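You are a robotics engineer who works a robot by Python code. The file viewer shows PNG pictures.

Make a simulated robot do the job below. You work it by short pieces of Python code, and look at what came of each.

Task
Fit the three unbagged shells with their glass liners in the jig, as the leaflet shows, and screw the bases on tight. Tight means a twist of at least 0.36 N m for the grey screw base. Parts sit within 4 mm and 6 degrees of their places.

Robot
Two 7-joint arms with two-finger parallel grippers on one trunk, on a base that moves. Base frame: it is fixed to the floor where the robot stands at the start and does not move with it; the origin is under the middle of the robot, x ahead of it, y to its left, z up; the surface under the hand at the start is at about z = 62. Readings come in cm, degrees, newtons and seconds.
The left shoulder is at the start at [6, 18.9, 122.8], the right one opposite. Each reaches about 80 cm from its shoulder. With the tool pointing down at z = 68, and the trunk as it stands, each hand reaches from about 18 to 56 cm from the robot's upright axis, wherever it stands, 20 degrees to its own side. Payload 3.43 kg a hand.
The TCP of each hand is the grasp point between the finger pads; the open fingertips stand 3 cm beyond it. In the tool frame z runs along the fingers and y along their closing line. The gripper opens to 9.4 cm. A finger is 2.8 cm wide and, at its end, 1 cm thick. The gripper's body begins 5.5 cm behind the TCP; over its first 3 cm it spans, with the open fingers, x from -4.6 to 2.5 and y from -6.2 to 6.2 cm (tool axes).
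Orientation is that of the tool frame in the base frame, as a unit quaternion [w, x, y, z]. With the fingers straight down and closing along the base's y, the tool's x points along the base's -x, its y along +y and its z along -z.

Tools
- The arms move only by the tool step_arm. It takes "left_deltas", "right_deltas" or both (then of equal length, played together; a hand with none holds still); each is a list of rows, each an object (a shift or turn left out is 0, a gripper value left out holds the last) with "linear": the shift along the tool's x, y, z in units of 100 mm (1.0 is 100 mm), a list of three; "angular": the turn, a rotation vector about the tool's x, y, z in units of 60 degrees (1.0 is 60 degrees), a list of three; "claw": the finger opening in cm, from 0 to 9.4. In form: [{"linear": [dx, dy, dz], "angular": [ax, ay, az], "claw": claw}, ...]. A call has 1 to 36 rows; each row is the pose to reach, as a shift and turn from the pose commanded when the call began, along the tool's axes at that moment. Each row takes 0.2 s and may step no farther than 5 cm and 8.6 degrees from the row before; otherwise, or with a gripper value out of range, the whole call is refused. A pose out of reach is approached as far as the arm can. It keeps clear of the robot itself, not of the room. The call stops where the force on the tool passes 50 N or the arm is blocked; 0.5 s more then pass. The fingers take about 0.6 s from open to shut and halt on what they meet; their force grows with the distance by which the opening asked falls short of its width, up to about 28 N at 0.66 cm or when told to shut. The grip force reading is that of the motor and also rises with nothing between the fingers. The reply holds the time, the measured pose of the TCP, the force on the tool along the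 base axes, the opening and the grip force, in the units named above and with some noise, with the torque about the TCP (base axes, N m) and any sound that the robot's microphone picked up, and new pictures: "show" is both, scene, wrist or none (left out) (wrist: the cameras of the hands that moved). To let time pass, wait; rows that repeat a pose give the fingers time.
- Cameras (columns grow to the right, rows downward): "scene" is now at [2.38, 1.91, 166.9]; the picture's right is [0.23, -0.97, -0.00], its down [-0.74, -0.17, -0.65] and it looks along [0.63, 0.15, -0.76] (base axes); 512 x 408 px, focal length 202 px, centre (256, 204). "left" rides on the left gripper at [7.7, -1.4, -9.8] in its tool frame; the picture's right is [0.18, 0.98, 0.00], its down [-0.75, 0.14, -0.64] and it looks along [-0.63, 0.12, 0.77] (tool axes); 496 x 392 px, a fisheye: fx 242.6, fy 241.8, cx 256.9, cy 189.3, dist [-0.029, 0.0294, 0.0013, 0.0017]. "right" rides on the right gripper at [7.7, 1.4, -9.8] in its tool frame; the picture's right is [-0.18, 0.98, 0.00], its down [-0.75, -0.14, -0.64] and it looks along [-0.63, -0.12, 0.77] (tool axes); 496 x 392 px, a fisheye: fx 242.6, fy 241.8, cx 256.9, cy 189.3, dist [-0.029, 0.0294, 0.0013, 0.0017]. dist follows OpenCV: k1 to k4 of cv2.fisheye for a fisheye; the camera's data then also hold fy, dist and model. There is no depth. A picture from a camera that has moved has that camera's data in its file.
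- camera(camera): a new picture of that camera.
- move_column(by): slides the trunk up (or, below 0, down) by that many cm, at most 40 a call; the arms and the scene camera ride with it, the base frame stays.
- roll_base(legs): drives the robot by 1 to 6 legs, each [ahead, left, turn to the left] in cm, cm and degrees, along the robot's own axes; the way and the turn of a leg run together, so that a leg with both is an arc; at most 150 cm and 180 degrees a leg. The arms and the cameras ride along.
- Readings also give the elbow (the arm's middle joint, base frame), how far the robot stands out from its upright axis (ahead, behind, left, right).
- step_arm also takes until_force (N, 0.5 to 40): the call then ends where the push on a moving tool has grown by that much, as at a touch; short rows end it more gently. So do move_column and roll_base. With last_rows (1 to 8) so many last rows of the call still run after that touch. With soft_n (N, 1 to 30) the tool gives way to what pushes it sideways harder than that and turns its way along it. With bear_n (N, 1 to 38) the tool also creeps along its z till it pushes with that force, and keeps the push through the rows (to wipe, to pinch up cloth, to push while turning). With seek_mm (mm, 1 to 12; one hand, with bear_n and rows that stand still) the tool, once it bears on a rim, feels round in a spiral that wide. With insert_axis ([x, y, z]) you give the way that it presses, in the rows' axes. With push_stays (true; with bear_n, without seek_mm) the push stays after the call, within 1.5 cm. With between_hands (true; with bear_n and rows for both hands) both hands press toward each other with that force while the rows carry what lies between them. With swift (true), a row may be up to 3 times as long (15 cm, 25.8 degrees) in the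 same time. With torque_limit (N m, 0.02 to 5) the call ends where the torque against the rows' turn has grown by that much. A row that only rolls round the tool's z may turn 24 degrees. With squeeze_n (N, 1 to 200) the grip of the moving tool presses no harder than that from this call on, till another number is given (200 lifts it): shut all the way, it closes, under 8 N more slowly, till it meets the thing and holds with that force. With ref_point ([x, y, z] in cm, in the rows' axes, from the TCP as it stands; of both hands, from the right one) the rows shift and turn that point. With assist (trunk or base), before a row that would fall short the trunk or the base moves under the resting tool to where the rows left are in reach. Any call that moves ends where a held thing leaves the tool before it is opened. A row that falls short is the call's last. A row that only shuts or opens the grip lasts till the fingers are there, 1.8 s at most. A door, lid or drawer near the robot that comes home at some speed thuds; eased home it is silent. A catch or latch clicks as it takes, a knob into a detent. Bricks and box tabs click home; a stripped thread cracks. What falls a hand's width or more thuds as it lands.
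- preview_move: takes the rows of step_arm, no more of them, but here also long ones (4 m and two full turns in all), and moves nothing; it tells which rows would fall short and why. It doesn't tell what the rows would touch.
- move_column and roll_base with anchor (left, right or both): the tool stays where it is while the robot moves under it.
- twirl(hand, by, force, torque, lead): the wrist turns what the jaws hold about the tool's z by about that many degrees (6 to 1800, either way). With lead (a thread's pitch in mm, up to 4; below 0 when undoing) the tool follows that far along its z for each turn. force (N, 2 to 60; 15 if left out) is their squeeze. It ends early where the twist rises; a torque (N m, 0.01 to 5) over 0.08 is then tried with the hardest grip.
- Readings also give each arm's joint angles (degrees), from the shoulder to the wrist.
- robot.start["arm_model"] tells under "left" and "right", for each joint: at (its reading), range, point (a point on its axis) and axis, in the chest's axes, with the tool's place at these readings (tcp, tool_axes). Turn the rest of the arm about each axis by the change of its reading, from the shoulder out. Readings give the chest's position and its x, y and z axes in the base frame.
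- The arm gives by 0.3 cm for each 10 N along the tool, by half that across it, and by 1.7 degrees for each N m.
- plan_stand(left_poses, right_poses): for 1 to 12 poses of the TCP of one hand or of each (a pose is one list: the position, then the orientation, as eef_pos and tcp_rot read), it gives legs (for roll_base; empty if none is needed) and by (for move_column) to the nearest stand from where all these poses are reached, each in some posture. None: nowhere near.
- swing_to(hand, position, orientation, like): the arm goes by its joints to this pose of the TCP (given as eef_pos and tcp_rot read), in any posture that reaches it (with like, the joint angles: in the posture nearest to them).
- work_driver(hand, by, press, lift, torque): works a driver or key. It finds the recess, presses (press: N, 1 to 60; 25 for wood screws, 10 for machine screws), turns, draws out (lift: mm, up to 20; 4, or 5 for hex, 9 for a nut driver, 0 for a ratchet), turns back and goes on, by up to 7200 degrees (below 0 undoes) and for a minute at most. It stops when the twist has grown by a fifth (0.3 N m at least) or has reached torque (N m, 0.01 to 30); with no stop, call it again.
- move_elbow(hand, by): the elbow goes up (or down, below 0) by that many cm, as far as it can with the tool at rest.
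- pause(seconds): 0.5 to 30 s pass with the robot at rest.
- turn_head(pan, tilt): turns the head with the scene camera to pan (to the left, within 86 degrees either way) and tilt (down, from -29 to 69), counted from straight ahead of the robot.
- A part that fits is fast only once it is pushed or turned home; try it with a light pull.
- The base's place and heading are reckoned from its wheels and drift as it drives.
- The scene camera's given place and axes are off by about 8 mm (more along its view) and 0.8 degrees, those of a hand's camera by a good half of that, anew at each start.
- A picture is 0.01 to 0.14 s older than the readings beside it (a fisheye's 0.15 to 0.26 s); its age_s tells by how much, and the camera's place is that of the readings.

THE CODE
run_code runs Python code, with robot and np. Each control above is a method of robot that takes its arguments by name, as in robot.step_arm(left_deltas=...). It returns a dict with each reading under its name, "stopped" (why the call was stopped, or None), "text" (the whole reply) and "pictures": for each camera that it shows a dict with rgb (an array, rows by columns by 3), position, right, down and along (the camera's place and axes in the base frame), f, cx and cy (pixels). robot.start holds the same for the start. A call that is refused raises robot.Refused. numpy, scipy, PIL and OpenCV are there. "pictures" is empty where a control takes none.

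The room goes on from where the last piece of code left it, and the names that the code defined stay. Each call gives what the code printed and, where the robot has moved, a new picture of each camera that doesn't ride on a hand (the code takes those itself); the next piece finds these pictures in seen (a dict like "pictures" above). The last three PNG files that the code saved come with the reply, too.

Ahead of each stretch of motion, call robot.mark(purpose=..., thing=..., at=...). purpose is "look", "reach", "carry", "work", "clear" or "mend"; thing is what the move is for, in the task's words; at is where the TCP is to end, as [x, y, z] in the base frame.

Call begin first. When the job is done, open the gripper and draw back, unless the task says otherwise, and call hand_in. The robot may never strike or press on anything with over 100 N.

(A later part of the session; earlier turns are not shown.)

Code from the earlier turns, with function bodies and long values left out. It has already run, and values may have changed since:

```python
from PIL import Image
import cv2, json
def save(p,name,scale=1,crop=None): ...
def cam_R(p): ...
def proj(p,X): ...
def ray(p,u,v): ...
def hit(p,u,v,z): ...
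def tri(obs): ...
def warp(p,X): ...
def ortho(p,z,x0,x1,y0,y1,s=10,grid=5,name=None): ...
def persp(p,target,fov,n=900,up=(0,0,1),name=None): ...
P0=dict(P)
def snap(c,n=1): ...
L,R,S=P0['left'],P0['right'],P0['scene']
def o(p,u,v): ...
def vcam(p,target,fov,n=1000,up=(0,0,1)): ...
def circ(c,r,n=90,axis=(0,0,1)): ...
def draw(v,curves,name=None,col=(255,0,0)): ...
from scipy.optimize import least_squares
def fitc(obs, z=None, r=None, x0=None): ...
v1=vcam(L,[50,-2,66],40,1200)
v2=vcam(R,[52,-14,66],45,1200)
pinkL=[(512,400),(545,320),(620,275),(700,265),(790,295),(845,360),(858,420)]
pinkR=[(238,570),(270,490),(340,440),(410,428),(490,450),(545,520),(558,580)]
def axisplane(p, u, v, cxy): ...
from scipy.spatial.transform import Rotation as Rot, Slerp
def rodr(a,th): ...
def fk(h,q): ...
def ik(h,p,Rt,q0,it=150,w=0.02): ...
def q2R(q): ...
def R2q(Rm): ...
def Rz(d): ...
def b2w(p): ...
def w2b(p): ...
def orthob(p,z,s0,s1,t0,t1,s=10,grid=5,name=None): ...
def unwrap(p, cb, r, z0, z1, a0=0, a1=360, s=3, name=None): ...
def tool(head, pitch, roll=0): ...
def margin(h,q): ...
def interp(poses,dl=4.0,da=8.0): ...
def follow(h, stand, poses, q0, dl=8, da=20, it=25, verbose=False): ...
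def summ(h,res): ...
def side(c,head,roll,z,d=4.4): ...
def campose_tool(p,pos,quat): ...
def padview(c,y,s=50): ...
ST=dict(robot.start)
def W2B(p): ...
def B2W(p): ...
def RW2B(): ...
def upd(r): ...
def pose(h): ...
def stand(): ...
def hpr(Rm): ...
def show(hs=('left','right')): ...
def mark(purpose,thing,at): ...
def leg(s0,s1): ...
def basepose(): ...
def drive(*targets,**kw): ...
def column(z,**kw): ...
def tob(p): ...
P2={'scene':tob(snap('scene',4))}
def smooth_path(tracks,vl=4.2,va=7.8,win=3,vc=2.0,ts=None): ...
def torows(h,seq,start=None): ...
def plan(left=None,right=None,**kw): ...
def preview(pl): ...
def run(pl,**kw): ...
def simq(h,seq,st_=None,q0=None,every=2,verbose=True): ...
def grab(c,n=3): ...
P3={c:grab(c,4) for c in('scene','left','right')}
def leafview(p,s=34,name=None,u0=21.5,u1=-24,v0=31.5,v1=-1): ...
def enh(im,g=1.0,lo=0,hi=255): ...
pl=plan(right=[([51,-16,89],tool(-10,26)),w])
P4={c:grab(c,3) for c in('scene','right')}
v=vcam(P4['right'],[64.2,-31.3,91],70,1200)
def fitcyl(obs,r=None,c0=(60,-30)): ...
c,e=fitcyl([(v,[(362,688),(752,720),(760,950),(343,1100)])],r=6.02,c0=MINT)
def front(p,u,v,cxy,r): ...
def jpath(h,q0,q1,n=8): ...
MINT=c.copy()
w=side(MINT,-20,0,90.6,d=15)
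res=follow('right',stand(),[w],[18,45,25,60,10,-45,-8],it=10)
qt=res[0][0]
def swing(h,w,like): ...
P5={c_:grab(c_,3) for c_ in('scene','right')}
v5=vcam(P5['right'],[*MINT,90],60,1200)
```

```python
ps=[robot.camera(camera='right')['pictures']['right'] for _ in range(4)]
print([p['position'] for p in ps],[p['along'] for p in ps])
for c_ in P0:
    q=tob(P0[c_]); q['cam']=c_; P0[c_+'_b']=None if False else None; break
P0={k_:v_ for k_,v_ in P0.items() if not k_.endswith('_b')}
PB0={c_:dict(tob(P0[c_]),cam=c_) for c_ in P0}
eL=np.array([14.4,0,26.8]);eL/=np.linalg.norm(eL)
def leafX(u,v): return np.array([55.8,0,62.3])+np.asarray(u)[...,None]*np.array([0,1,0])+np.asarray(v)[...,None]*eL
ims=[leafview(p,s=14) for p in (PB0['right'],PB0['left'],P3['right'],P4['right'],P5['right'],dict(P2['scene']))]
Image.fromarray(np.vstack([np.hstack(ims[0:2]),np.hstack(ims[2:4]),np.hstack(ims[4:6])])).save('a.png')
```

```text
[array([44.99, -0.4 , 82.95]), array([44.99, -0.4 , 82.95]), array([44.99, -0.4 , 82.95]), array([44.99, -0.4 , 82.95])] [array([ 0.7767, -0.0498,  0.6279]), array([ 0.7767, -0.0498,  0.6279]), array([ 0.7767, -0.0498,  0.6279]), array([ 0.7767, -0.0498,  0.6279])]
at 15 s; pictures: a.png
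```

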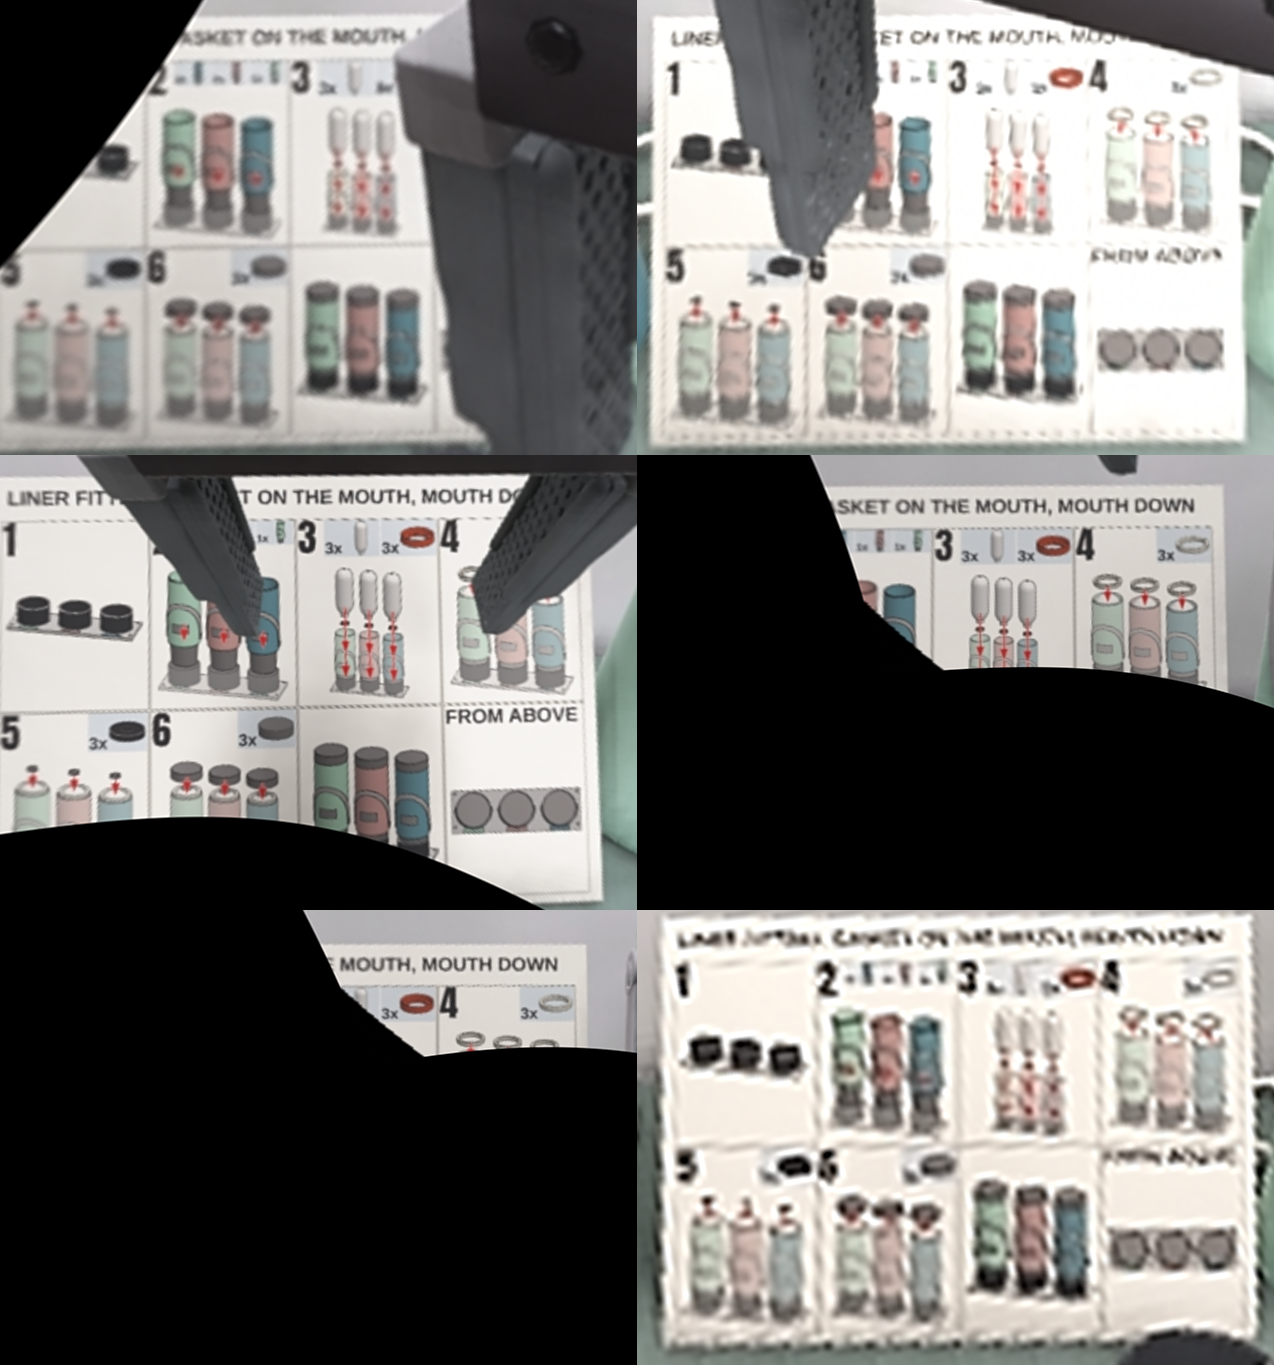

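```python
VIEWS=[]
def addview(p,sid): p['sid']=sid; VIEWS.append(p); return len(VIEWS)-1
for c_ in PB0: addview(PB0[c_],0)
P2['scene']['cam']='scene'
for PP in (P2,P3,P4,P5):
    for c_ in PP: addview(PP[c_],1)
print([(i,v_['cam'],v_['sid']) for i,v_ in enumerate(VIEWS)])
CAL={'scene':np.zeros(6),'left':np.zeros(6),'right':np.zeros(6)}; SC={0:np.zeros(3),1:np.zeros(3)}
def corr(p,cal=None,sc=None):
    cal=CAL[p['cam']] if cal is None else cal; sc=SC.get(p.get('sid'),np.zeros(3)) if sc is None else sc
    Rc=cam_R(p).T; pos=np.asarray(p['position'])+Rc@cal[:3]; Rc=Rc@Rot.from_rotvec(np.radians(cal[3:])).as_matrix()
    Z=Rz(sc[2]); pos=Z@pos+[sc[0],sc[1],0]; Rc=Z@Rc
    q=dict(p); q.update(position=pos,right=Rc[:,0],down=Rc[:,1],along=Rc[:,2]); return q
def patch(p,X0,e1,e2,half,s):
    g=np.arange(-int(half*s),int(half*s)+1)/s
    X=X0+g[None,:,None]*e1+g[:,None,None]*e2
    return warp(p,X).astype(np.float32)
def match(pref,p,X0,e1,e2,half=1.8,search=2.0,s=12):
    res_=max(np.linalg.norm(X0-q['position'])/q['f'] for q in(pref,p))
    def pre(im,q):
        own=np.linalg.norm(X0-q['position'])/q['f']; sg=np.sqrt(max(res_**2-own**2,0))*s*0.7+0.4
        return cv2.GaussianBlur(im,(0,0),sg)
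    T=pre(patch(pref,X0,e1,e2,half,s),pref); I=pre(patch(p,X0,e1,e2,half+search,s),p)
    if T.std()<4 or (T.sum(2)==0).any(): return None,0
    M=cv2.matchTemplate(I,T,cv2.TM_CCOEFF_NORMED); M[~np.isfinite(M)]=0
    i,j=np.unravel_index(M.argmax(),M.shape)
    if i in(0,M.shape[0]-1) or j in(0,M.shape[1]-1): return None,0
    di=(M[i-1,j]-M[i+1,j])/(2*(M[i-1,j]-2*M[i,j]+M[i+1,j])); dj=(M[i,j-1]-M[i,j+1])/(2*(M[i,j-1]-2*M[i,j]+M[i,j+1]))
    c0=(M.shape[0]-1)/2
    return X0+e1*(j+dj-c0)/s+e2*(i+di-c0)/s,float(M[i,j])
ey=np.array([0,1.,0]);ex=np.array([1.,0,0])
def lx(px,py): return leafX(np.array(21.5-px/14),np.array(31.5-py/14))
LM=[]  # dict(X,ref,e1,e2,half)
for px,py in [(75,160),(185,170),(165,275),(125,278),(270,277),(70,335),(225,335),(305,82),(415,82),(345,125),(370,215),(372,305),(480,263),(550,263),(475,355),(555,355),(330,47),(420,45),(45,43),(230,225),(510,222)]:
    LM.append(dict(X=lx(px,py),ref=8,e1=ey,e2=eL,half=1.7))
for px,py in [(450,90),(555,92),(470,135),(535,140),(510,50),(575,45)]:
    LM.append(dict(X=lx(px,py),ref=10,e1=ey,e2=eL,half=1.5))
for s_,t_,z_,hf in [(37.4,-14,62.7,1.3),(37.5,-29.2,62.7,1.2),(37.5,-44.6,62.7,1.2),(29.6,-5.8,63.0,2.8),(50.2,13.4,63.0,2.8),(47.6,32.5,63.0,2.8),(46.2,4.2,63.2,3.4),(30.1,-28.5,63.2,3.4),(28.5,-39,63.2,3.4),(36.6,-6.8,62.7,1.8),(50.7,-6.8,62.7,1.8)]:
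    X=np.array([s_,t_,62.3]); o_=PB0['left']['position']; X=o_+(X-o_)*(z_-o_[2])/(X[2]-o_[2])
    LM.append(dict(X=X,ref=1,e1=ey,e2=ex,half=hf))
for l in LM: l['ruv']=proj(corr(VIEWS[l['ref']]),l['X'])
def findobs(search=2.0,thr=0.85):
    OBS=[]
    for li,l in enumerate(LM):
        pr=corr(VIEWS[l['ref']]); n=np.cross(l['e1'],l['e2']); d=ray(pr,*l['ruv']); X0=pr['position']+d*((l['X']-pr['position'])@n)/(d@n)
        OBS.append((li,l['ref'],l['ruv']))
        for vi,p in enumerate(VIEWS):
            if vi==l['ref']: continue
            q=corr(p); uv=proj(q,X0); w_=X0-q['position']
            if not(8<uv[0]<q['rgb'].shape[1]-8 and 8<uv[1]<q['rgb'].shape[0]-8) or w_@q['along']<0 or abs(w_@n)/np.linalg.norm(w_)<0.35: continue
            X,sc=match(pr,q,X0,l['e1'],l['e2'],l['half'],search)
            if X is not None and sc>thr: OBS.append((li,vi,proj(q,X)))
    return OBS
print(VIEWS[8]['cam'],VIEWS[10]['cam'],VIEWS[1]['cam'])
OBS=findobs(); print(len(OBS),np.bincount([o_[1] for o_ in OBS]))
def bundle(OBS):
    cams=['scene','left','right']; sids=sorted(set(v_['sid'] for v_ in VIEWS)-{0}); nv=len(VIEWS)
    x0=np.r_[np.concatenate([CAL[c_] for c_ in cams]),np.concatenate([SC.get(s_,np.zeros(3)) for s_ in sids]),np.zeros(nv*6),np.concatenate([l['X'] for l in LM])]
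    a=18;b=a+3*len(sids);c2=b+6*nv
    byv={vi:[o_ for o_ in OBS if o_[1]==vi] for vi in range(nv)}
    def res(x,split=False):
        out=[];X=x[c2:].reshape(-1,3);per={}
        for vi,os_ in byv.items():
            if not os_: continue
            p=VIEWS[vi];ci=cams.index(p['cam']); sc=np.zeros(3) if p['sid']==0 else x[a+3*sids.index(p['sid']):a+3*sids.index(p['sid'])+3]
            q=corr(p,x[6*ci:6*ci+6]+x[b+6*vi:b+6*vi+6],sc)
            e=(proj(q,X[[o_[0] for o_ in os_]])-np.array([o_[2] for o_ in os_]));per[vi]=e; out.append(e.ravel()/0.3)
        if split: return per
        out+= [x[0:3]/0.7,x[3:6]/0.6,x[6:9]/0.3,x[9:12]/0.35,x[12:15]/0.3,x[15:18]/0.35,x[a:b]/1.0,(x[b:c2].reshape(-1,6)/[.05,.05,.05,.1,.1,.1]).ravel(),(x[c2:]-x0[c2:])/5]
        return np.concatenate(out)
    s=least_squares(res,x0,loss='soft_l1',f_scale=1.5,max_nfev=30)
    x=s.x; sd=np.sqrt(np.diag(np.linalg.inv(s.jac.T@s.jac)))
    for i,c_ in enumerate(cams): CAL[c_]=x[6*i:6*i+6].copy(); print(c_,CAL[c_].round(2),sd[6*i:6*i+6].round(2))
    for i,s_ in enumerate(sids): SC[s_]=x[a+3*i:a+3*i+3].copy(); print('stand',s_,SC[s_].round(2),sd[a+3*i:a+3*i+3].round(2))
    for l,X in zip(LM,x[c2:].reshape(-1,3)): l['X']=X
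    print({vi:round(float(np.median(np.linalg.norm(e,axis=1))),2) for vi,e in res(x,True).items()})
bundle(OBS)
OBS=findobs(0.8); bundle(OBS)
print(np.array([l['X'] for l in LM[-11:]]).round(2))
```

```text
[(0, 'scene', 0), (1, 'left', 0), (2, 'right', 0), (3, 'scene', 1), (4, 'left', 1), (5, 'right', 1), (6, 'scene', 1), (7, 'left', 1), (8, 'right', 1), (9, 'scene', 1), (10, 'right', 1), (11, 'scene', 1), (12, 'right', 1)]
right right left
143 [ 7 30 17 13  6  1  7  0 22 11 11 12  6]
scene [-0.84 -0.52  1.   -0.67 -0.08 -0.27] [0.53 0.56 0.3  0.31 0.3  0.17]
left [ 0.24 -0.25  0.16 -0.03  0.07 -0.33] [0.25 0.2  0.13 0.22 0.19 0.14]
right [-0.19  0.09  0.75 -0.05 -0.29  0.27] [0.24 0.14 0.09 0.22 0.15 0.12]
stand 1 [-0.21 -0.38  0.15] [0.16 0.31 0.18]
{0: 0.18, 1: 0.13, 2: 0.16, 3: 0.23, 4: 0.15, 5: 0.04, 6: 0.36, 8: 0.11, 9: 0.25, 10: 0.04, 11: 0.12, 12: 0.04}
scene [-0.05 -0.08  0.77 -0.36 -0.58 -0.42] [0.42 0.46 0.27 0.27 0.25 0.15]
left [ 0.14 -0.22  0.05 -0.06  0.21 -0.45] [0.22 0.19 0.12 0.21 0.18 0.14]
right [-0.07  0.19  0.77 -0.08 -0.32  0.15] [0.22 0.14 0.09 0.21 0.15 0.12]
stand 1 [-0.19 -0.25 -0.  ] [0.16 0.29 0.17]
{0: 0.11, 1: 0.06, 2: 0.09, 3: 0.15, 4: 0.17, 5: 0.04, 6: 0.14, 8: 0.06, 9: 0.19, 10: 0.04, 11: 0.11, 12: 0.05}
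[[ 37.4  -13.6   63.36]
 [ 37.6  -28.4   63.53]
 [ 37.8  -43.63  63.3 ]
 [ 29.68  -5.69  62.99]
 [ 49.95  13.49  62.4 ]
 [ 47.05  32.12  62.94]
 [ 45.91   4.28  63.07]
 [ 30.38 -27.95  63.16]
 [ 28.89 -38.3   63.15]
 [ 36.64  -6.56  63.05]
 [ 50.32  -6.4   63.37]]
at 15 s; pictures: none, as the robot has not moved
```

```python
def v2raw(v_,p,u,vv):
    return proj(p,v_['position']+10*ray(v_,u,vv))
TIPS={'right':[(v2raw(v5,P5['right'],*uv),X) for uv,X in [((263,415),(1.4,4.71,3)),((281,235),(-1.4,4.71,3)),((997,428),(1.4,-4.71,3)),((975,255),(-1.4,-4.71,3))]]}
def intool(p):
    q=corr(p,sc=np.zeros(3)); tp,Rt=p['tcp']; q['position']=Rt.T@(q['position']-tp)
    for k_ in('right','down','along'):q[k_]=Rt.T@q[k_]
    return q
q=intool(P5['right']); print(q['position'])
for uv,X in TIPS['right']:
    d=ray(q,*uv); print(X,(q['position']+d*(X[1]-q['position'][1])/d[1]).round(2),(q['position']+d*(X[2]-q['position'][2])/d[2]).round(2),(proj(q,X)-uv).round(1))
Z0=np.zeros(3)
c4=corr(P4['right'],sc=Z0);c5=corr(P5['right'],sc=Z0)
o4=[tuple(v2raw(v,P4['right'],*uv)) for uv in [(362,688),(752,720),(760,950),(343,1100)]]
o5=[tuple(v2raw(v5,P5['right'],*uv)) for uv in [(339,676),(845,690),(862,940),(874,1080)]]
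print(fitcyl([(c4,o4)],r=6.02,c0=MINT),fitcyl([(c5,o5)],r=6.02,c0=MINT),fitcyl([(c4,o4),(c5,o5)],c0=MINT))
cc=fitcyl([(c5,o5)],r=6.02,c0=MINT)[0]
for uv in [(384,620),(798,620),(396,500),(786,500),(415,345),(768,345)]: print(axisplane(c5,*v2raw(v5,P5['right'],*uv),cc))
print('top',front(c5,*v2raw(v5,P5['right'],595,260),cc,4.7),'cup bottom',front(c5,*v2raw(v5,P5['right'],595,596),cc,5.05),'shoulder',front(c5,*v2raw(v5,P5['right'],595,638),cc,6.02),'label',front(c5,*v2raw(v5,P5['right'],560,917),cc,6.02),front(c5,*v2raw(v5,P5['right'],849,912),cc,6.02))
print(pose('right')[0],P5['right']['tcp'][0])
```

```text
[ 7.04648852  1.30945468 -9.48406996]
(1.4, 4.71, 3) [1.22 4.71 2.58] [1.02 4.83 3.  ] [-2.2 -5.8]
(-1.4, 4.71, 3) [-1.44  4.71  2.67] [-1.68  4.8   3.  ] [-1.4 -3.4]
(1.4, -4.71, 3) [ 1.19 -4.71  2.6 ] [ 0.99 -4.91  3.  ] [ 0.6 -6.2]
(-1.4, -4.71, 3) [-1.42 -4.71  2.61] [-1.7 -4.9  3. ] [ 1.1 -3.9]
(array([ 64.06, -29.72]), array([ 0.01,  0.01, -0.01, -0.01])) (array([ 64.  , -29.59]), array([-0.  , -0.  , -0.02,  0.02])) (array([ 63.48, -29.37,   5.88]), array([ 0.  ,  0.  , -0.02, -0.01,  0.01,  0.  , -0.01,  0.03]))
(-5.07, 89.86)
(5.04, 89.82)
(-4.93, 92.94)
(4.92, 92.91)
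(-4.65, 97.28)
(4.69, 97.25)
top (np.float64(97.22), np.float64(158.0)) cup bottom (np.float64(89.28), np.float64(157.5)) shoulder (np.float64(88.18), np.float64(157.3)) label (np.float64(83.16), np.float64(151.3)) (np.float64(83.16), np.float64(216.7))
[ 49.48775157 -24.17989546  90.57      ] [ 49.48775157 -24.17989546  90.57      ]
at 15 s; pictures: none, as the robot has not moved
```

```python
def go(left=None,right=None,check=True,show_=True,stepkw={},**kw):
    pl=plan(left=left,right=right,**kw)
    if check:
        r=robot.preview_move(**{h+'_deltas':torows(h,pl[h]) for h in pl})
        if 'every row is in reach' not in r['text']:
            print('NOT RUN:',r['text']); raise RuntimeError('preview')
    r=run(pl,**stepkw)
    if show_: show(list(pl))
    return r
MINT=np.array([63.7,-29.47])
go(right=[side(MINT,-20,0,90.8,d=6.3)],vl=3)
P6={'right':grab('right',3)}
c6=corr(P6['right'],sc=Z0)
v6=vcam(c6,[*MINT,91],75,1300)
draw(v6,[circ([*MINT,89.15],4.99),circ([*MINT,97.1],4.62),circ([*MINT,88.1],5.94)],'b.png')
```

```text
t 16.5 stopped: None stand [-1.659e+01  1.346e+01  6.000e-02  9.458e+01]
  right [ 57.54 -27.44  90.9 ] [-20.0, -0.0, 0.2] w 9.42 g 0.0 F [-0.7 -0.1  0.4] T [-0.02 -0.01  0.03] q [ 17  48  28  53   5 -40  -4]
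  > right joints allow a turn about the tool's z of: [170.0, -160.0]
at 16 s; pictures: scene, b.png
```

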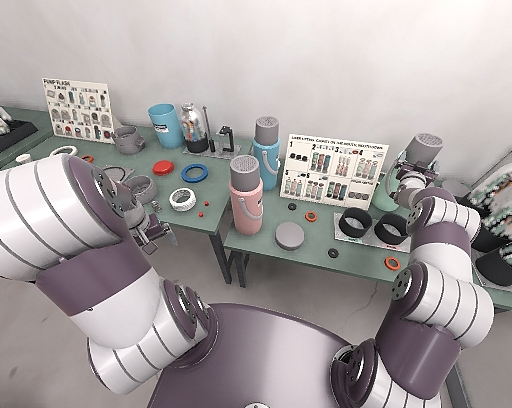

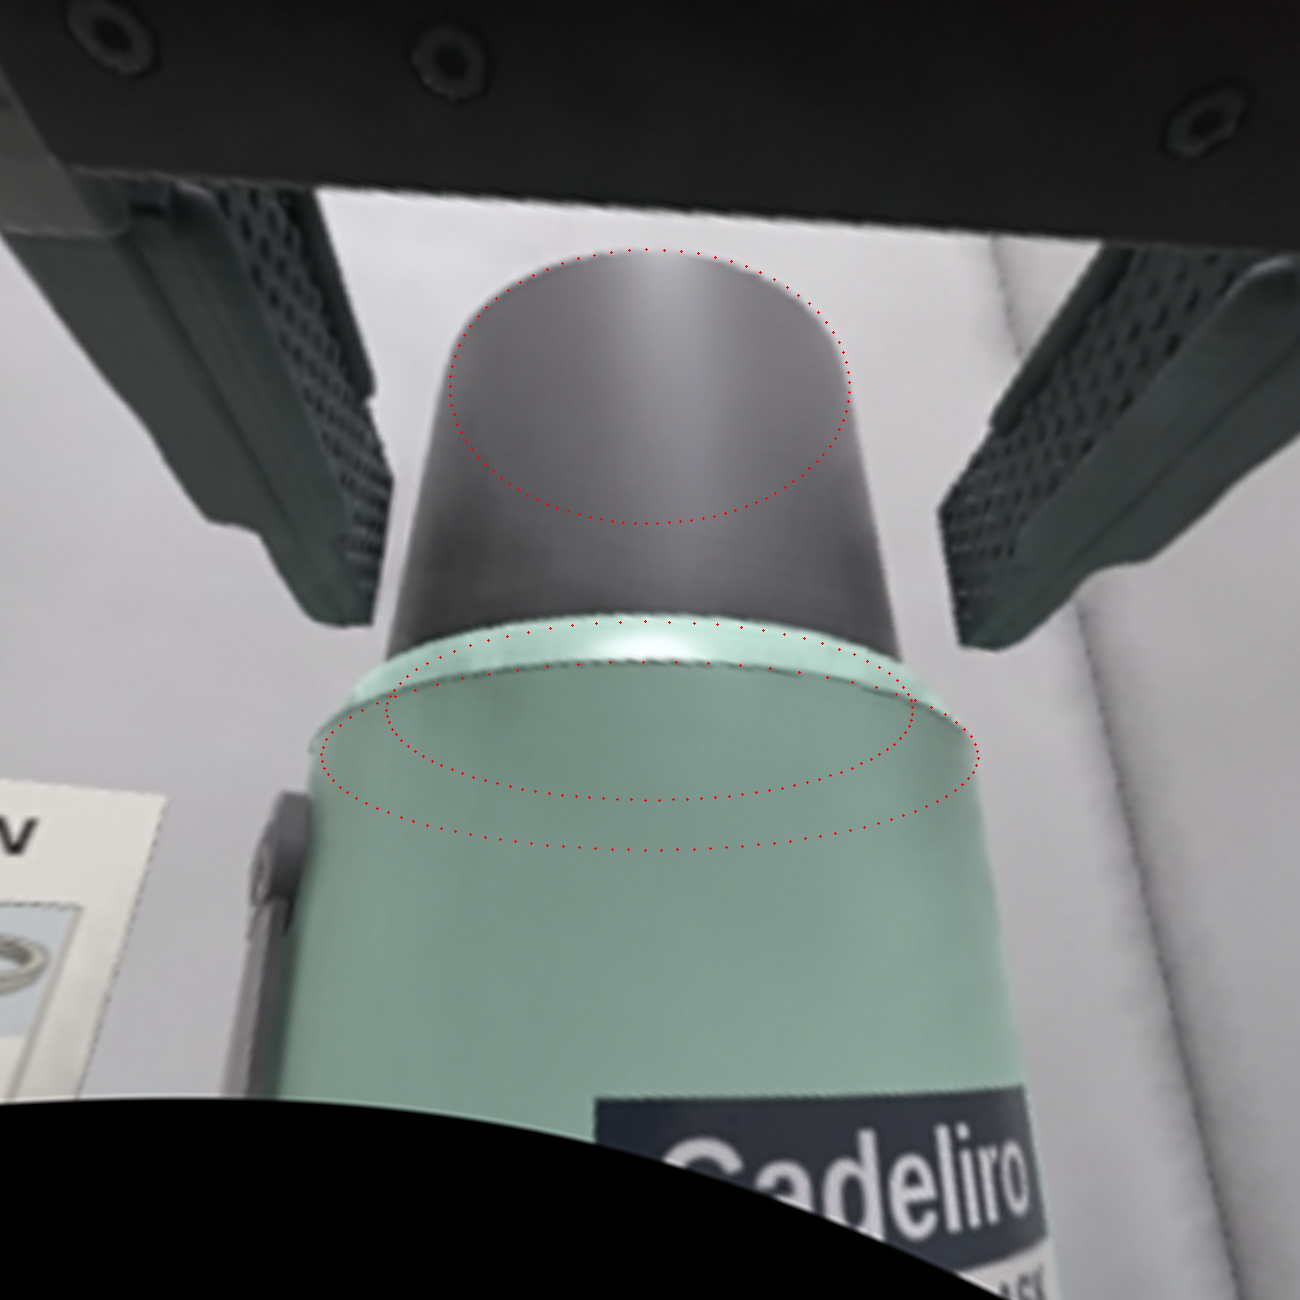

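```python
o6=[(313,775),(977,780),(1020,1050),(278,1080)]
print(fitcyl([(v6,o6)],r=5.94,c0=MINT)); cf=fitcyl([(c4,o4),(c5,o5),(v6,o6)],c0=MINT); print(cf, fitcyl([(c5,o5),(v6,o6)],c0=MINT))
cc=cf[0][:2]
for uv in [(388,650),(900,650),(418,500),(872,500),(447,370),(848,370)]: print(axisplane(v6,*uv,cc))
print(front(v6,645,613,cc,5.0),front(v6,645,662,cc,5.95))
tp,Rt=pose('right'); print('in tool',Rt.T@(np.r_[cc,tp[2]]-tp))
```

```text
(array([ 63.87, -29.52]), array([ 0.12,  0.01, -0.01, -0.12]))
(array([ 63.77, -29.51,   5.93]), array([-0.01,  0.05,  0.03, -0.03,  0.04,  0.01, -0.01,  0.04,  0.11,
       -0.05, -0.07, -0.12])) (array([ 64.16, -29.66,   6.06]), array([-0.  , -0.  , -0.02,  0.03,  0.12,  0.01, -0.02, -0.12]))
(-5.14, 90.27)
(4.93, 90.33)
(-4.97, 93.68)
(4.78, 93.75)
(-4.73, 97.25)
(4.63, 97.3)
(np.float64(89.32), np.float64(154.7)) (np.float64(88.13), np.float64(154.9))
in tool [1.32627638e-03 1.81127365e-01 6.55782705e+00]
at 16 s; pictures: none, as the robot has not moved
```

```python
MINT=np.array([63.88,-29.5])
w=side(MINT,-20,0,90.85,d=4.8)
pl=plan(right=[w],vl=1.0,win=2)
pl['right']+= [(w[0],w[1],8.2)]*3
run(pl);show(['right'])
P7={'right':grab('right',3)}
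c7=corr(P7['right'],sc=Z0)
v7=vcam(c7,[*MINT,91],80,1300)
draw(v7,[circ([*MINT,89.25],5.04),circ([*MINT,97.2],4.66),circ([*MINT,88.13],5.98)],'b.png')
```

```text
t 18.4 stopped: None stand [-1.659e+01  1.346e+01  6.000e-02  9.458e+01]
  right [ 59.62 -27.87  91.  ] [-20.0, 0.1, 0.0] w 9.29 g 28.0 F [ 0.5 -0.9  1.1] T [-0.04 -0.02 -0.04] q [ 17  54  24  48   6 -36  -5]
  > right joints allow a turn about the tool's z of: [170.0, -160.0]
at 18 s; pictures: scene, b.png
```

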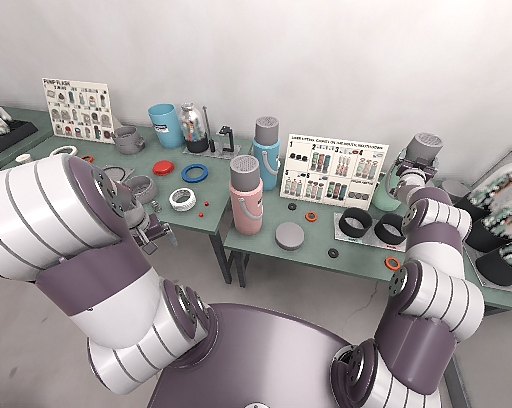

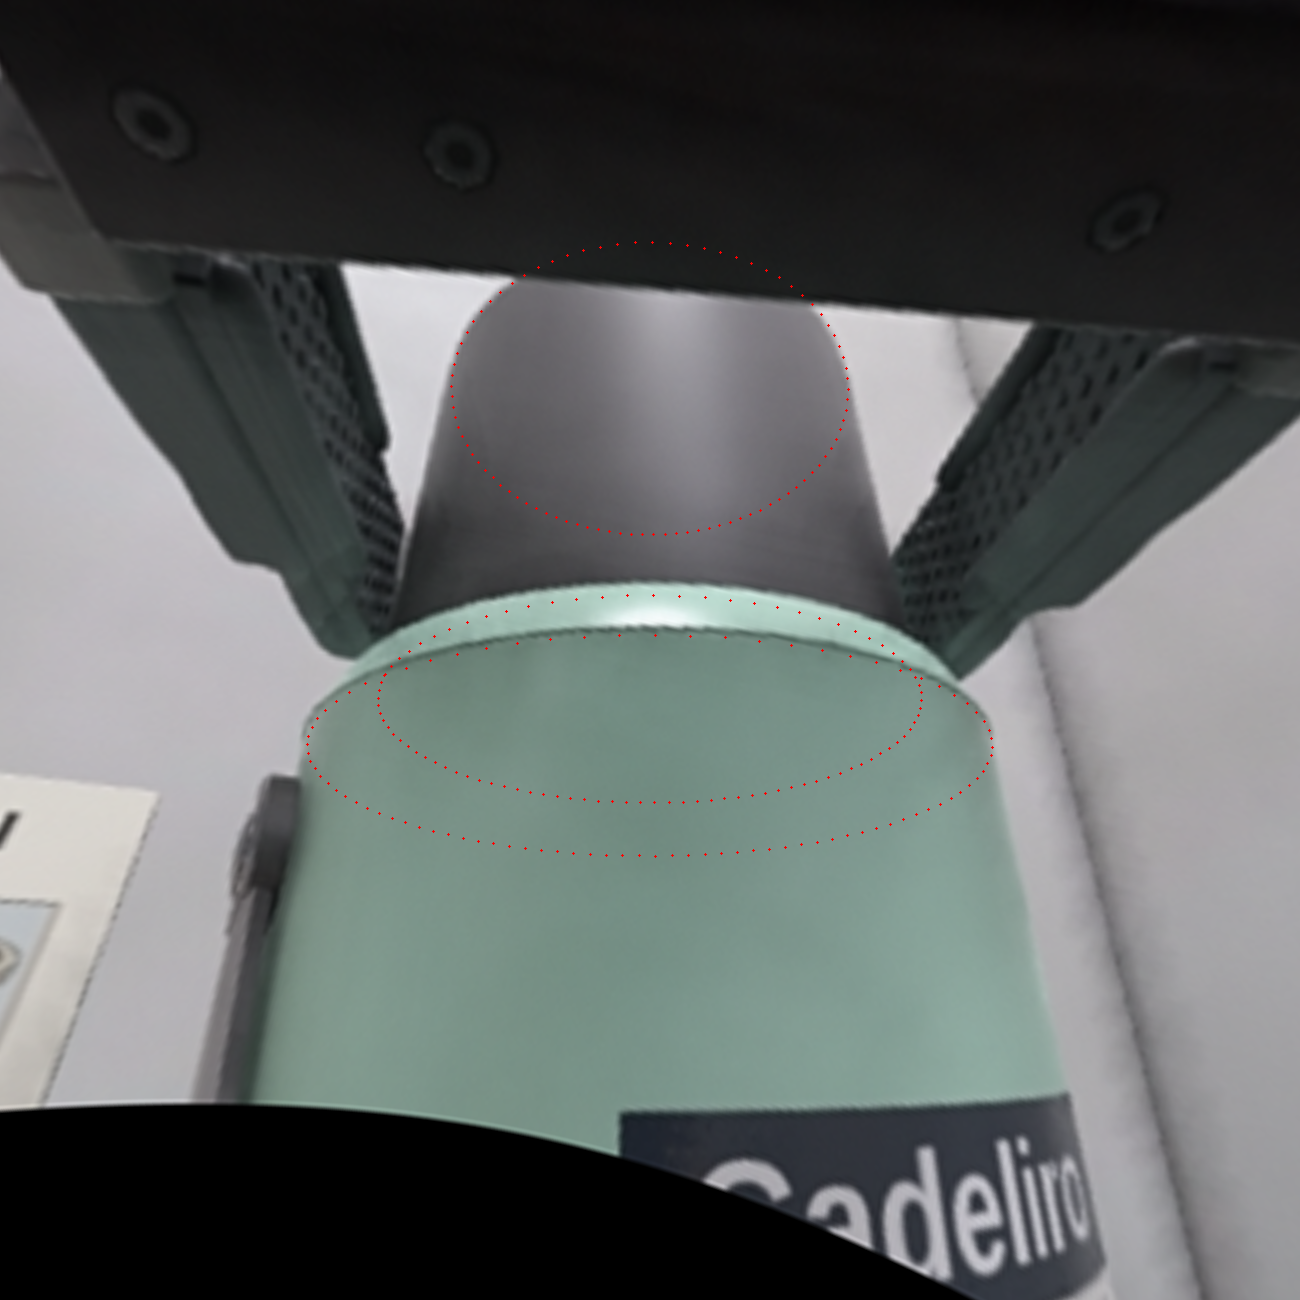

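```python
mark('carry','mint shell',side((44.4,-14),20,180,72)[0])
p,Rm=pose('right')
pl=plan(right=[(p+[0,0,2],Rm)],vl=1.0,win=2); pl['right']+=[pl['right'][-1]]*3
run(pl);show(['right'])
P8={'right':grab('right',3)}
a=np.asarray(P7['right']['rgb']);b=np.asarray(P8['right']['rgb'])
Image.fromarray(np.vstack([a[:260],b[:260],np.clip(128+2*(a[:260].astype(int)-b[:260]),0,255).astype(np.uint8)])).resize((992,1560)).save('a.png')
```

```text
t 20.4 stopped: None stand [-1.640e+01  1.342e+01  6.000e-02  9.453e+01]
  right [ 59.55 -27.87  92.78] [-20.1, 0.0, -0.1] w 9.29 g 28.2 F [-0.  -0.1 -2.7] T [ 0.07  0.1  -0.01] q [ 17  51  24  49   6 -34  -5]
  > right joints allow a turn about the tool's z of: [170.0, -160.0]
at 20 s; pictures: scene, a.png
```

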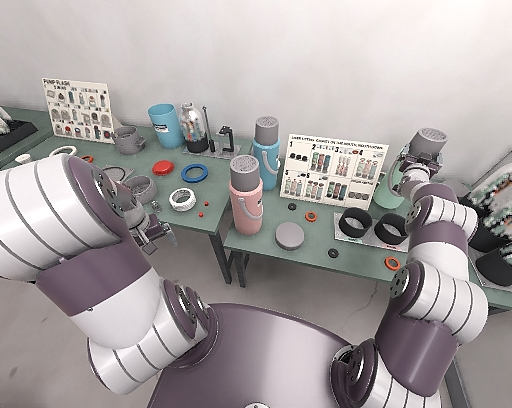

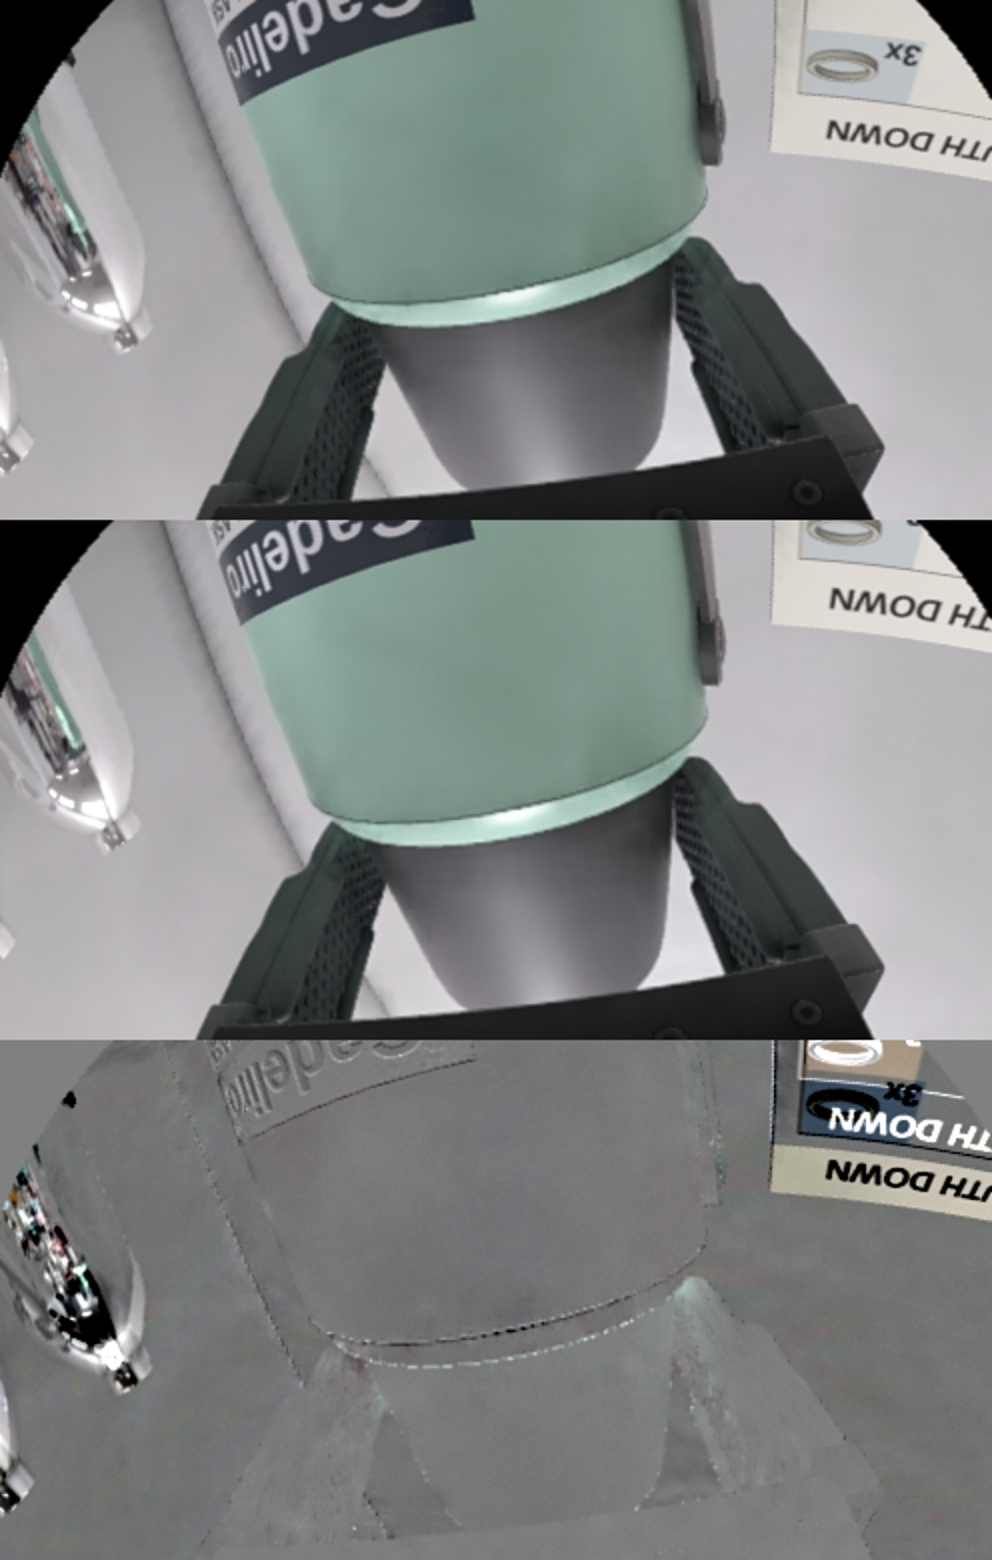

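```python
ZT=62.5
OBJ={'sockM':(44.3,-13.6,5.9,ZT,69.4),'sockP':(44.4,-28.5,5.9,ZT,69.4),'sockB':(44.5,-43.5,5.9,ZT,69.4),
 'rack1':(35.8,-64,5.75,ZT,71.5),'rack2':(49.6,-64,5.75,ZT,71.5),'rack3':(63.4,-64,5.75,ZT,71.5),
 'liner1':(35.8,-64,5.3,ZT,95),'liner2':(49.6,-64,5.3,ZT,95),'liner3':(63.4,-64,5.3,ZT,95),
 'pink':(35.5,31.8,6.8,ZT,97.3),'blue':(63.9,29.8,6.8,ZT,97.3),'base1':(33,13.3,6.1,ZT,66.2),'base2':(79,-49,6.1,ZT,66.2),'base3':(79.5,-65,6.1,ZT,66.2),
 'g2':(30.3,-28,2.8,ZT,63.7),'g3':(28.8,-38.3,2.8,ZT,63.7),'g1':(46,4.3,2.8,ZT,63.7)}
def sdbox(X,lo,hi):
    d=np.maximum(np.array(lo)-X,X-np.array(hi)); return np.linalg.norm(np.maximum(d,0),axis=1)+np.minimum(d.max(1),0)
def sdf(X,skip=()):
    D={}
    for n,(a,b,r_,z0,z1) in OBJ.items():
        d=np.stack([np.hypot(X[:,0]-a,X[:,1]-b)-r_,np.maximum(z0-X[:,2],X[:,2]-z1)],1); D[n]=np.linalg.norm(np.maximum(d,0),axis=1)+np.minimum(d.max(1),0)
    D['table']=sdbox(X,(23,-77,58),(87,39,ZT)); D['table2']=sdbox(X,(27,47,58),(87,200,ZT+6)); D['stuff2']=sdbox(X,(62,50,58),(87,200,92))
    D['wallB']=87.3-X[:,0]; D['wallR']=X[:,1]+78.5
    Y=X-[55.8,0,62.3]; Y=np.stack([Y@[eL[2],0,-eL[0]],Y[:,1],Y@eL],1); D['leaflet']=sdbox(Y,(0,-21.8,0),(0.6,21,30.8))
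    return {n:d for n,d in D.items() if n not in skip}
def boxpts(lo,hi,st=1.4):
    g=[np.linspace(l,h_,max(2,int(np.ceil((h_-l)/st))+1)) for l,h_ in zip(lo,hi)]
    return np.stack(np.meshgrid(*g),-1).reshape(-1,3)
def handpts(h,w):
    cy=1.4 if h=='right' else -1.4
    Pn=[boxpts((-1.4,w/2,0),(1.4,w/2+1.0,3)),boxpts((-1.4,-w/2-1.0,0),(1.4,-w/2,3)),boxpts((-1.4,w/2,-5.5),(1.4,w/2+1.5,0)),boxpts((-1.4,-w/2-1.5,-5.5),(1.4,-w/2,0)),
        boxpts((-4.6,-6.2,-8.5),(2.5,6.2,-5.5),2),boxpts((-4.6,-5.5,-13),(2.8,5.5,-8.5),2.5),boxpts((6.3,cy-1.7,-12.5),(10,cy+1.7,-8.5),2)]
    return np.vstack(Pn)
def cylpts(c0,c1,r_,st=2.0):
    c0=np.array(c0,float);c1=np.array(c1,float);n=max(2,int(np.linalg.norm(c1-c0)/st)+1)
    return np.vstack([circ(c0+(c1-c0)*a,r_,20,c1-c0) for a in np.linspace(0,1,n)])
HELD={'left':None,'right':None}
def clear(h,seq,skip=(),st_=None,q0=None,arm=True,top=4):
    res=simq(h,seq,st_,q0,verbose=False) if arm else [None]*len(seq); best={}
    for i,(row,rs_) in enumerate(zip(seq,res)):
        p,Rm=row[:2]; w_=row[2] if len(row)>2 and row[2] is not None else ST[h+'_width']
        parts=[('hand',handpts(h,w_)@Rm.T+p,0),('wrist',np.array([[0,0,z] for z in(-14,-17,-20.5)])@Rm.T+p,4.8)]
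        if HELD[h] is not None: parts.append(('held',HELD[h]@Rm.T+p,0))
        if arm:
            pts=rs_[3]; parts.append(('arm',np.vstack([np.linspace(pts[5],pts[3],10),np.linspace(pts[3],pts[2],5)]),5.5))
        for nm,X,rad in parts:
            for n,d in sdf(X,skip).items():
                m=d.min()-rad
                if (nm,n) not in best or m<best[(nm,n)][0]: best[(nm,n)]=(round(float(m),1),i)
    print(h,'clearance',sorted([(v_[0],k_[0],k_[1],v_[1]) for k_,v_ in best.items()])[:top])
    if arm: print('   ik err',round(max(r_[1]+r_[2] for r_ in res),2),'min margin',round(min(margin(h,r_[0]) for r_ in res)),'min|J6|',round(min(abs(r_[0][5]) for r_ in res)),'end q',res[-1][0].round().astype(int))
SHELLPTS=np.vstack([cylpts((-6.3,0,4.6),(1.8,0,4.6),4.9),cylpts((2.8,0,4.6),(28.5,0,4.6),6.3)])
HELD['right']=SHELLPTS
SOCK={'M':np.array([44.3,-13.6]),'P':np.array([44.4,-28.5]),'B':np.array([44.5,-43.5])}
def sd_(c,head,roll,z): return side(c,head,roll,z,d=4.6)
W=[sd_((61,-30),-18,0,99),sd_((53,-29),-12,-10,101.5),sd_((47,-22),0,-60,99),sd_((45,-17),12,-120,91),sd_(SOCK['M'],20,-180,80)]
pl=plan(right=W); print(len(pl['right']))
clear('right',pl['right'],top=6); preview(pl)
```

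```text
29
right clearance [(1.4, 'held', 'leaflet', 0), (2.1, 'held', 'sockP', 3), (2.5, 'held', 'table', 0), (4.3, 'held', 'sockM', 28), (4.4, 'held', 'sockB', 4), (6.9, 'hand', 'sockP', 28)]
   ik err 0.0 min margin 6 min|J6| 34 end q [  28   30   62   70  -50  -78 -166]
29 rows: every row is in reach
at 20 s; pictures: scene
```

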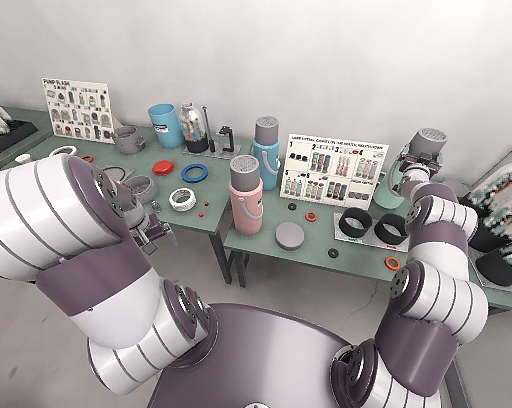

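```python
cL0=corr(PB0['left']);cR0=corr(PB0['right'])
def cv(v_,praw,pts): return [tuple(v2raw(v_,praw,*uv)) for uv in pts]
f=lambda v_,pr,pts: cv(v_,pr,pts)
pb=[(cL0,cv(v1,L,[(520,530),(560,600),(620,637),(680,649),(750,635),(810,585)])),(cR0,cv(v2,R,[(285,705),(340,757),(410,776),(480,760),(540,708),(562,640)]))]
print('pink bottom',fitc(pb,x0=63))
print('pink rim',fitc([(cL0,cv(v1,L,pinkL)),(cR0,cv(v2,R,pinkR))],x0=69))
print('blue bottom',fitc([(cR0,cv(v2,R,[(607,520),(650,575),(735,608),(810,592),(862,545)])),(cL0,cv(v1,L,[(680,225),(700,265),(840,328),(910,310),(960,258)]))],x0=63))
for z in (63.0,63.3): print('mint',z,fitc([(cL0,cv(v1,L,[(350,985),(410,1032),(490,1049),(570,1030),(640,975)]))],z=z),fitc([(cL0,cv(v1,L,[(340,880),(360,800),(420,745),(495,727),(570,745),(625,800),(646,870)]))],z=z))
print('mint rim',fitc([(cL0,cv(v1,L,[(281,810),(310,720),(390,645),(490,622),(590,655),(655,730),(677,820)]))],z=69.5))
print(SC)
W=[sd_((61,-30),-18,0,99),sd_((53,-29),-12,-10,101.5),sd_((47,-22),0,-60,99),sd_((45,-17),12,-120,91),sd_(SOCK['M'],20,-180,78.5)]
pl=plan(right=W+[sd_(SOCK['M'],20,-180,70.8)]); preview(pl)
go(right=W)
P9={c_:grab(c_,3) for c_ in('scene','right','left')}
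for c_ in P9: addview(P9[c_],1)
save(P9['right'],'a.png',2.5); save(P9['scene'],'b.png',6,crop=(300,120,490,300))
```

```text
pink bottom (array([ 44.26, -28.62,  63.39,   5.69]), np.float64(0.052))
pink rim (array([ 44.21, -28.55,  70.17,   5.67]), np.float64(0.074))
blue bottom (array([ 44.39, -43.45,  63.77,   5.69]), np.float64(0.081))
mint 63.0 (array([ 44.23, -13.85,  63.  ,   5.97]), np.float64(0.012)) (array([ 44.25, -13.73,  63.  ,   5.  ]), np.float64(0.035))
mint 63.3 (array([ 44.17, -13.76,  63.3 ,   5.93]), np.float64(0.012)) (array([ 44.19, -13.64,  63.3 ,   4.97]), np.float64(0.035))
mint rim (array([ 44.23, -13.61,  69.5 ,   5.74]), np.float64(0.061))
{0: array([0., 0., 0.]), 1: array([-0.19366387, -0.24637199, -0.0003622 ])}
31 rows: every row is in reach
t 26.4 stopped: None stand [-1.645e+01  1.343e+01  6.000e-02  9.453e+01]
  right [ 40.   -14.97  78.36] [19.9, 0.1, -180.0] w 8.94 g 27.6 F [-0.2 -0.1 -2.8] T [-0.05  0.13  0.01] q [  28   28   70   61  -49  -76 -165]
  > right joints allow a turn about the tool's z of: [340.0, -10.0]
at 26 s; pictures: scene, a.png, b.png
```

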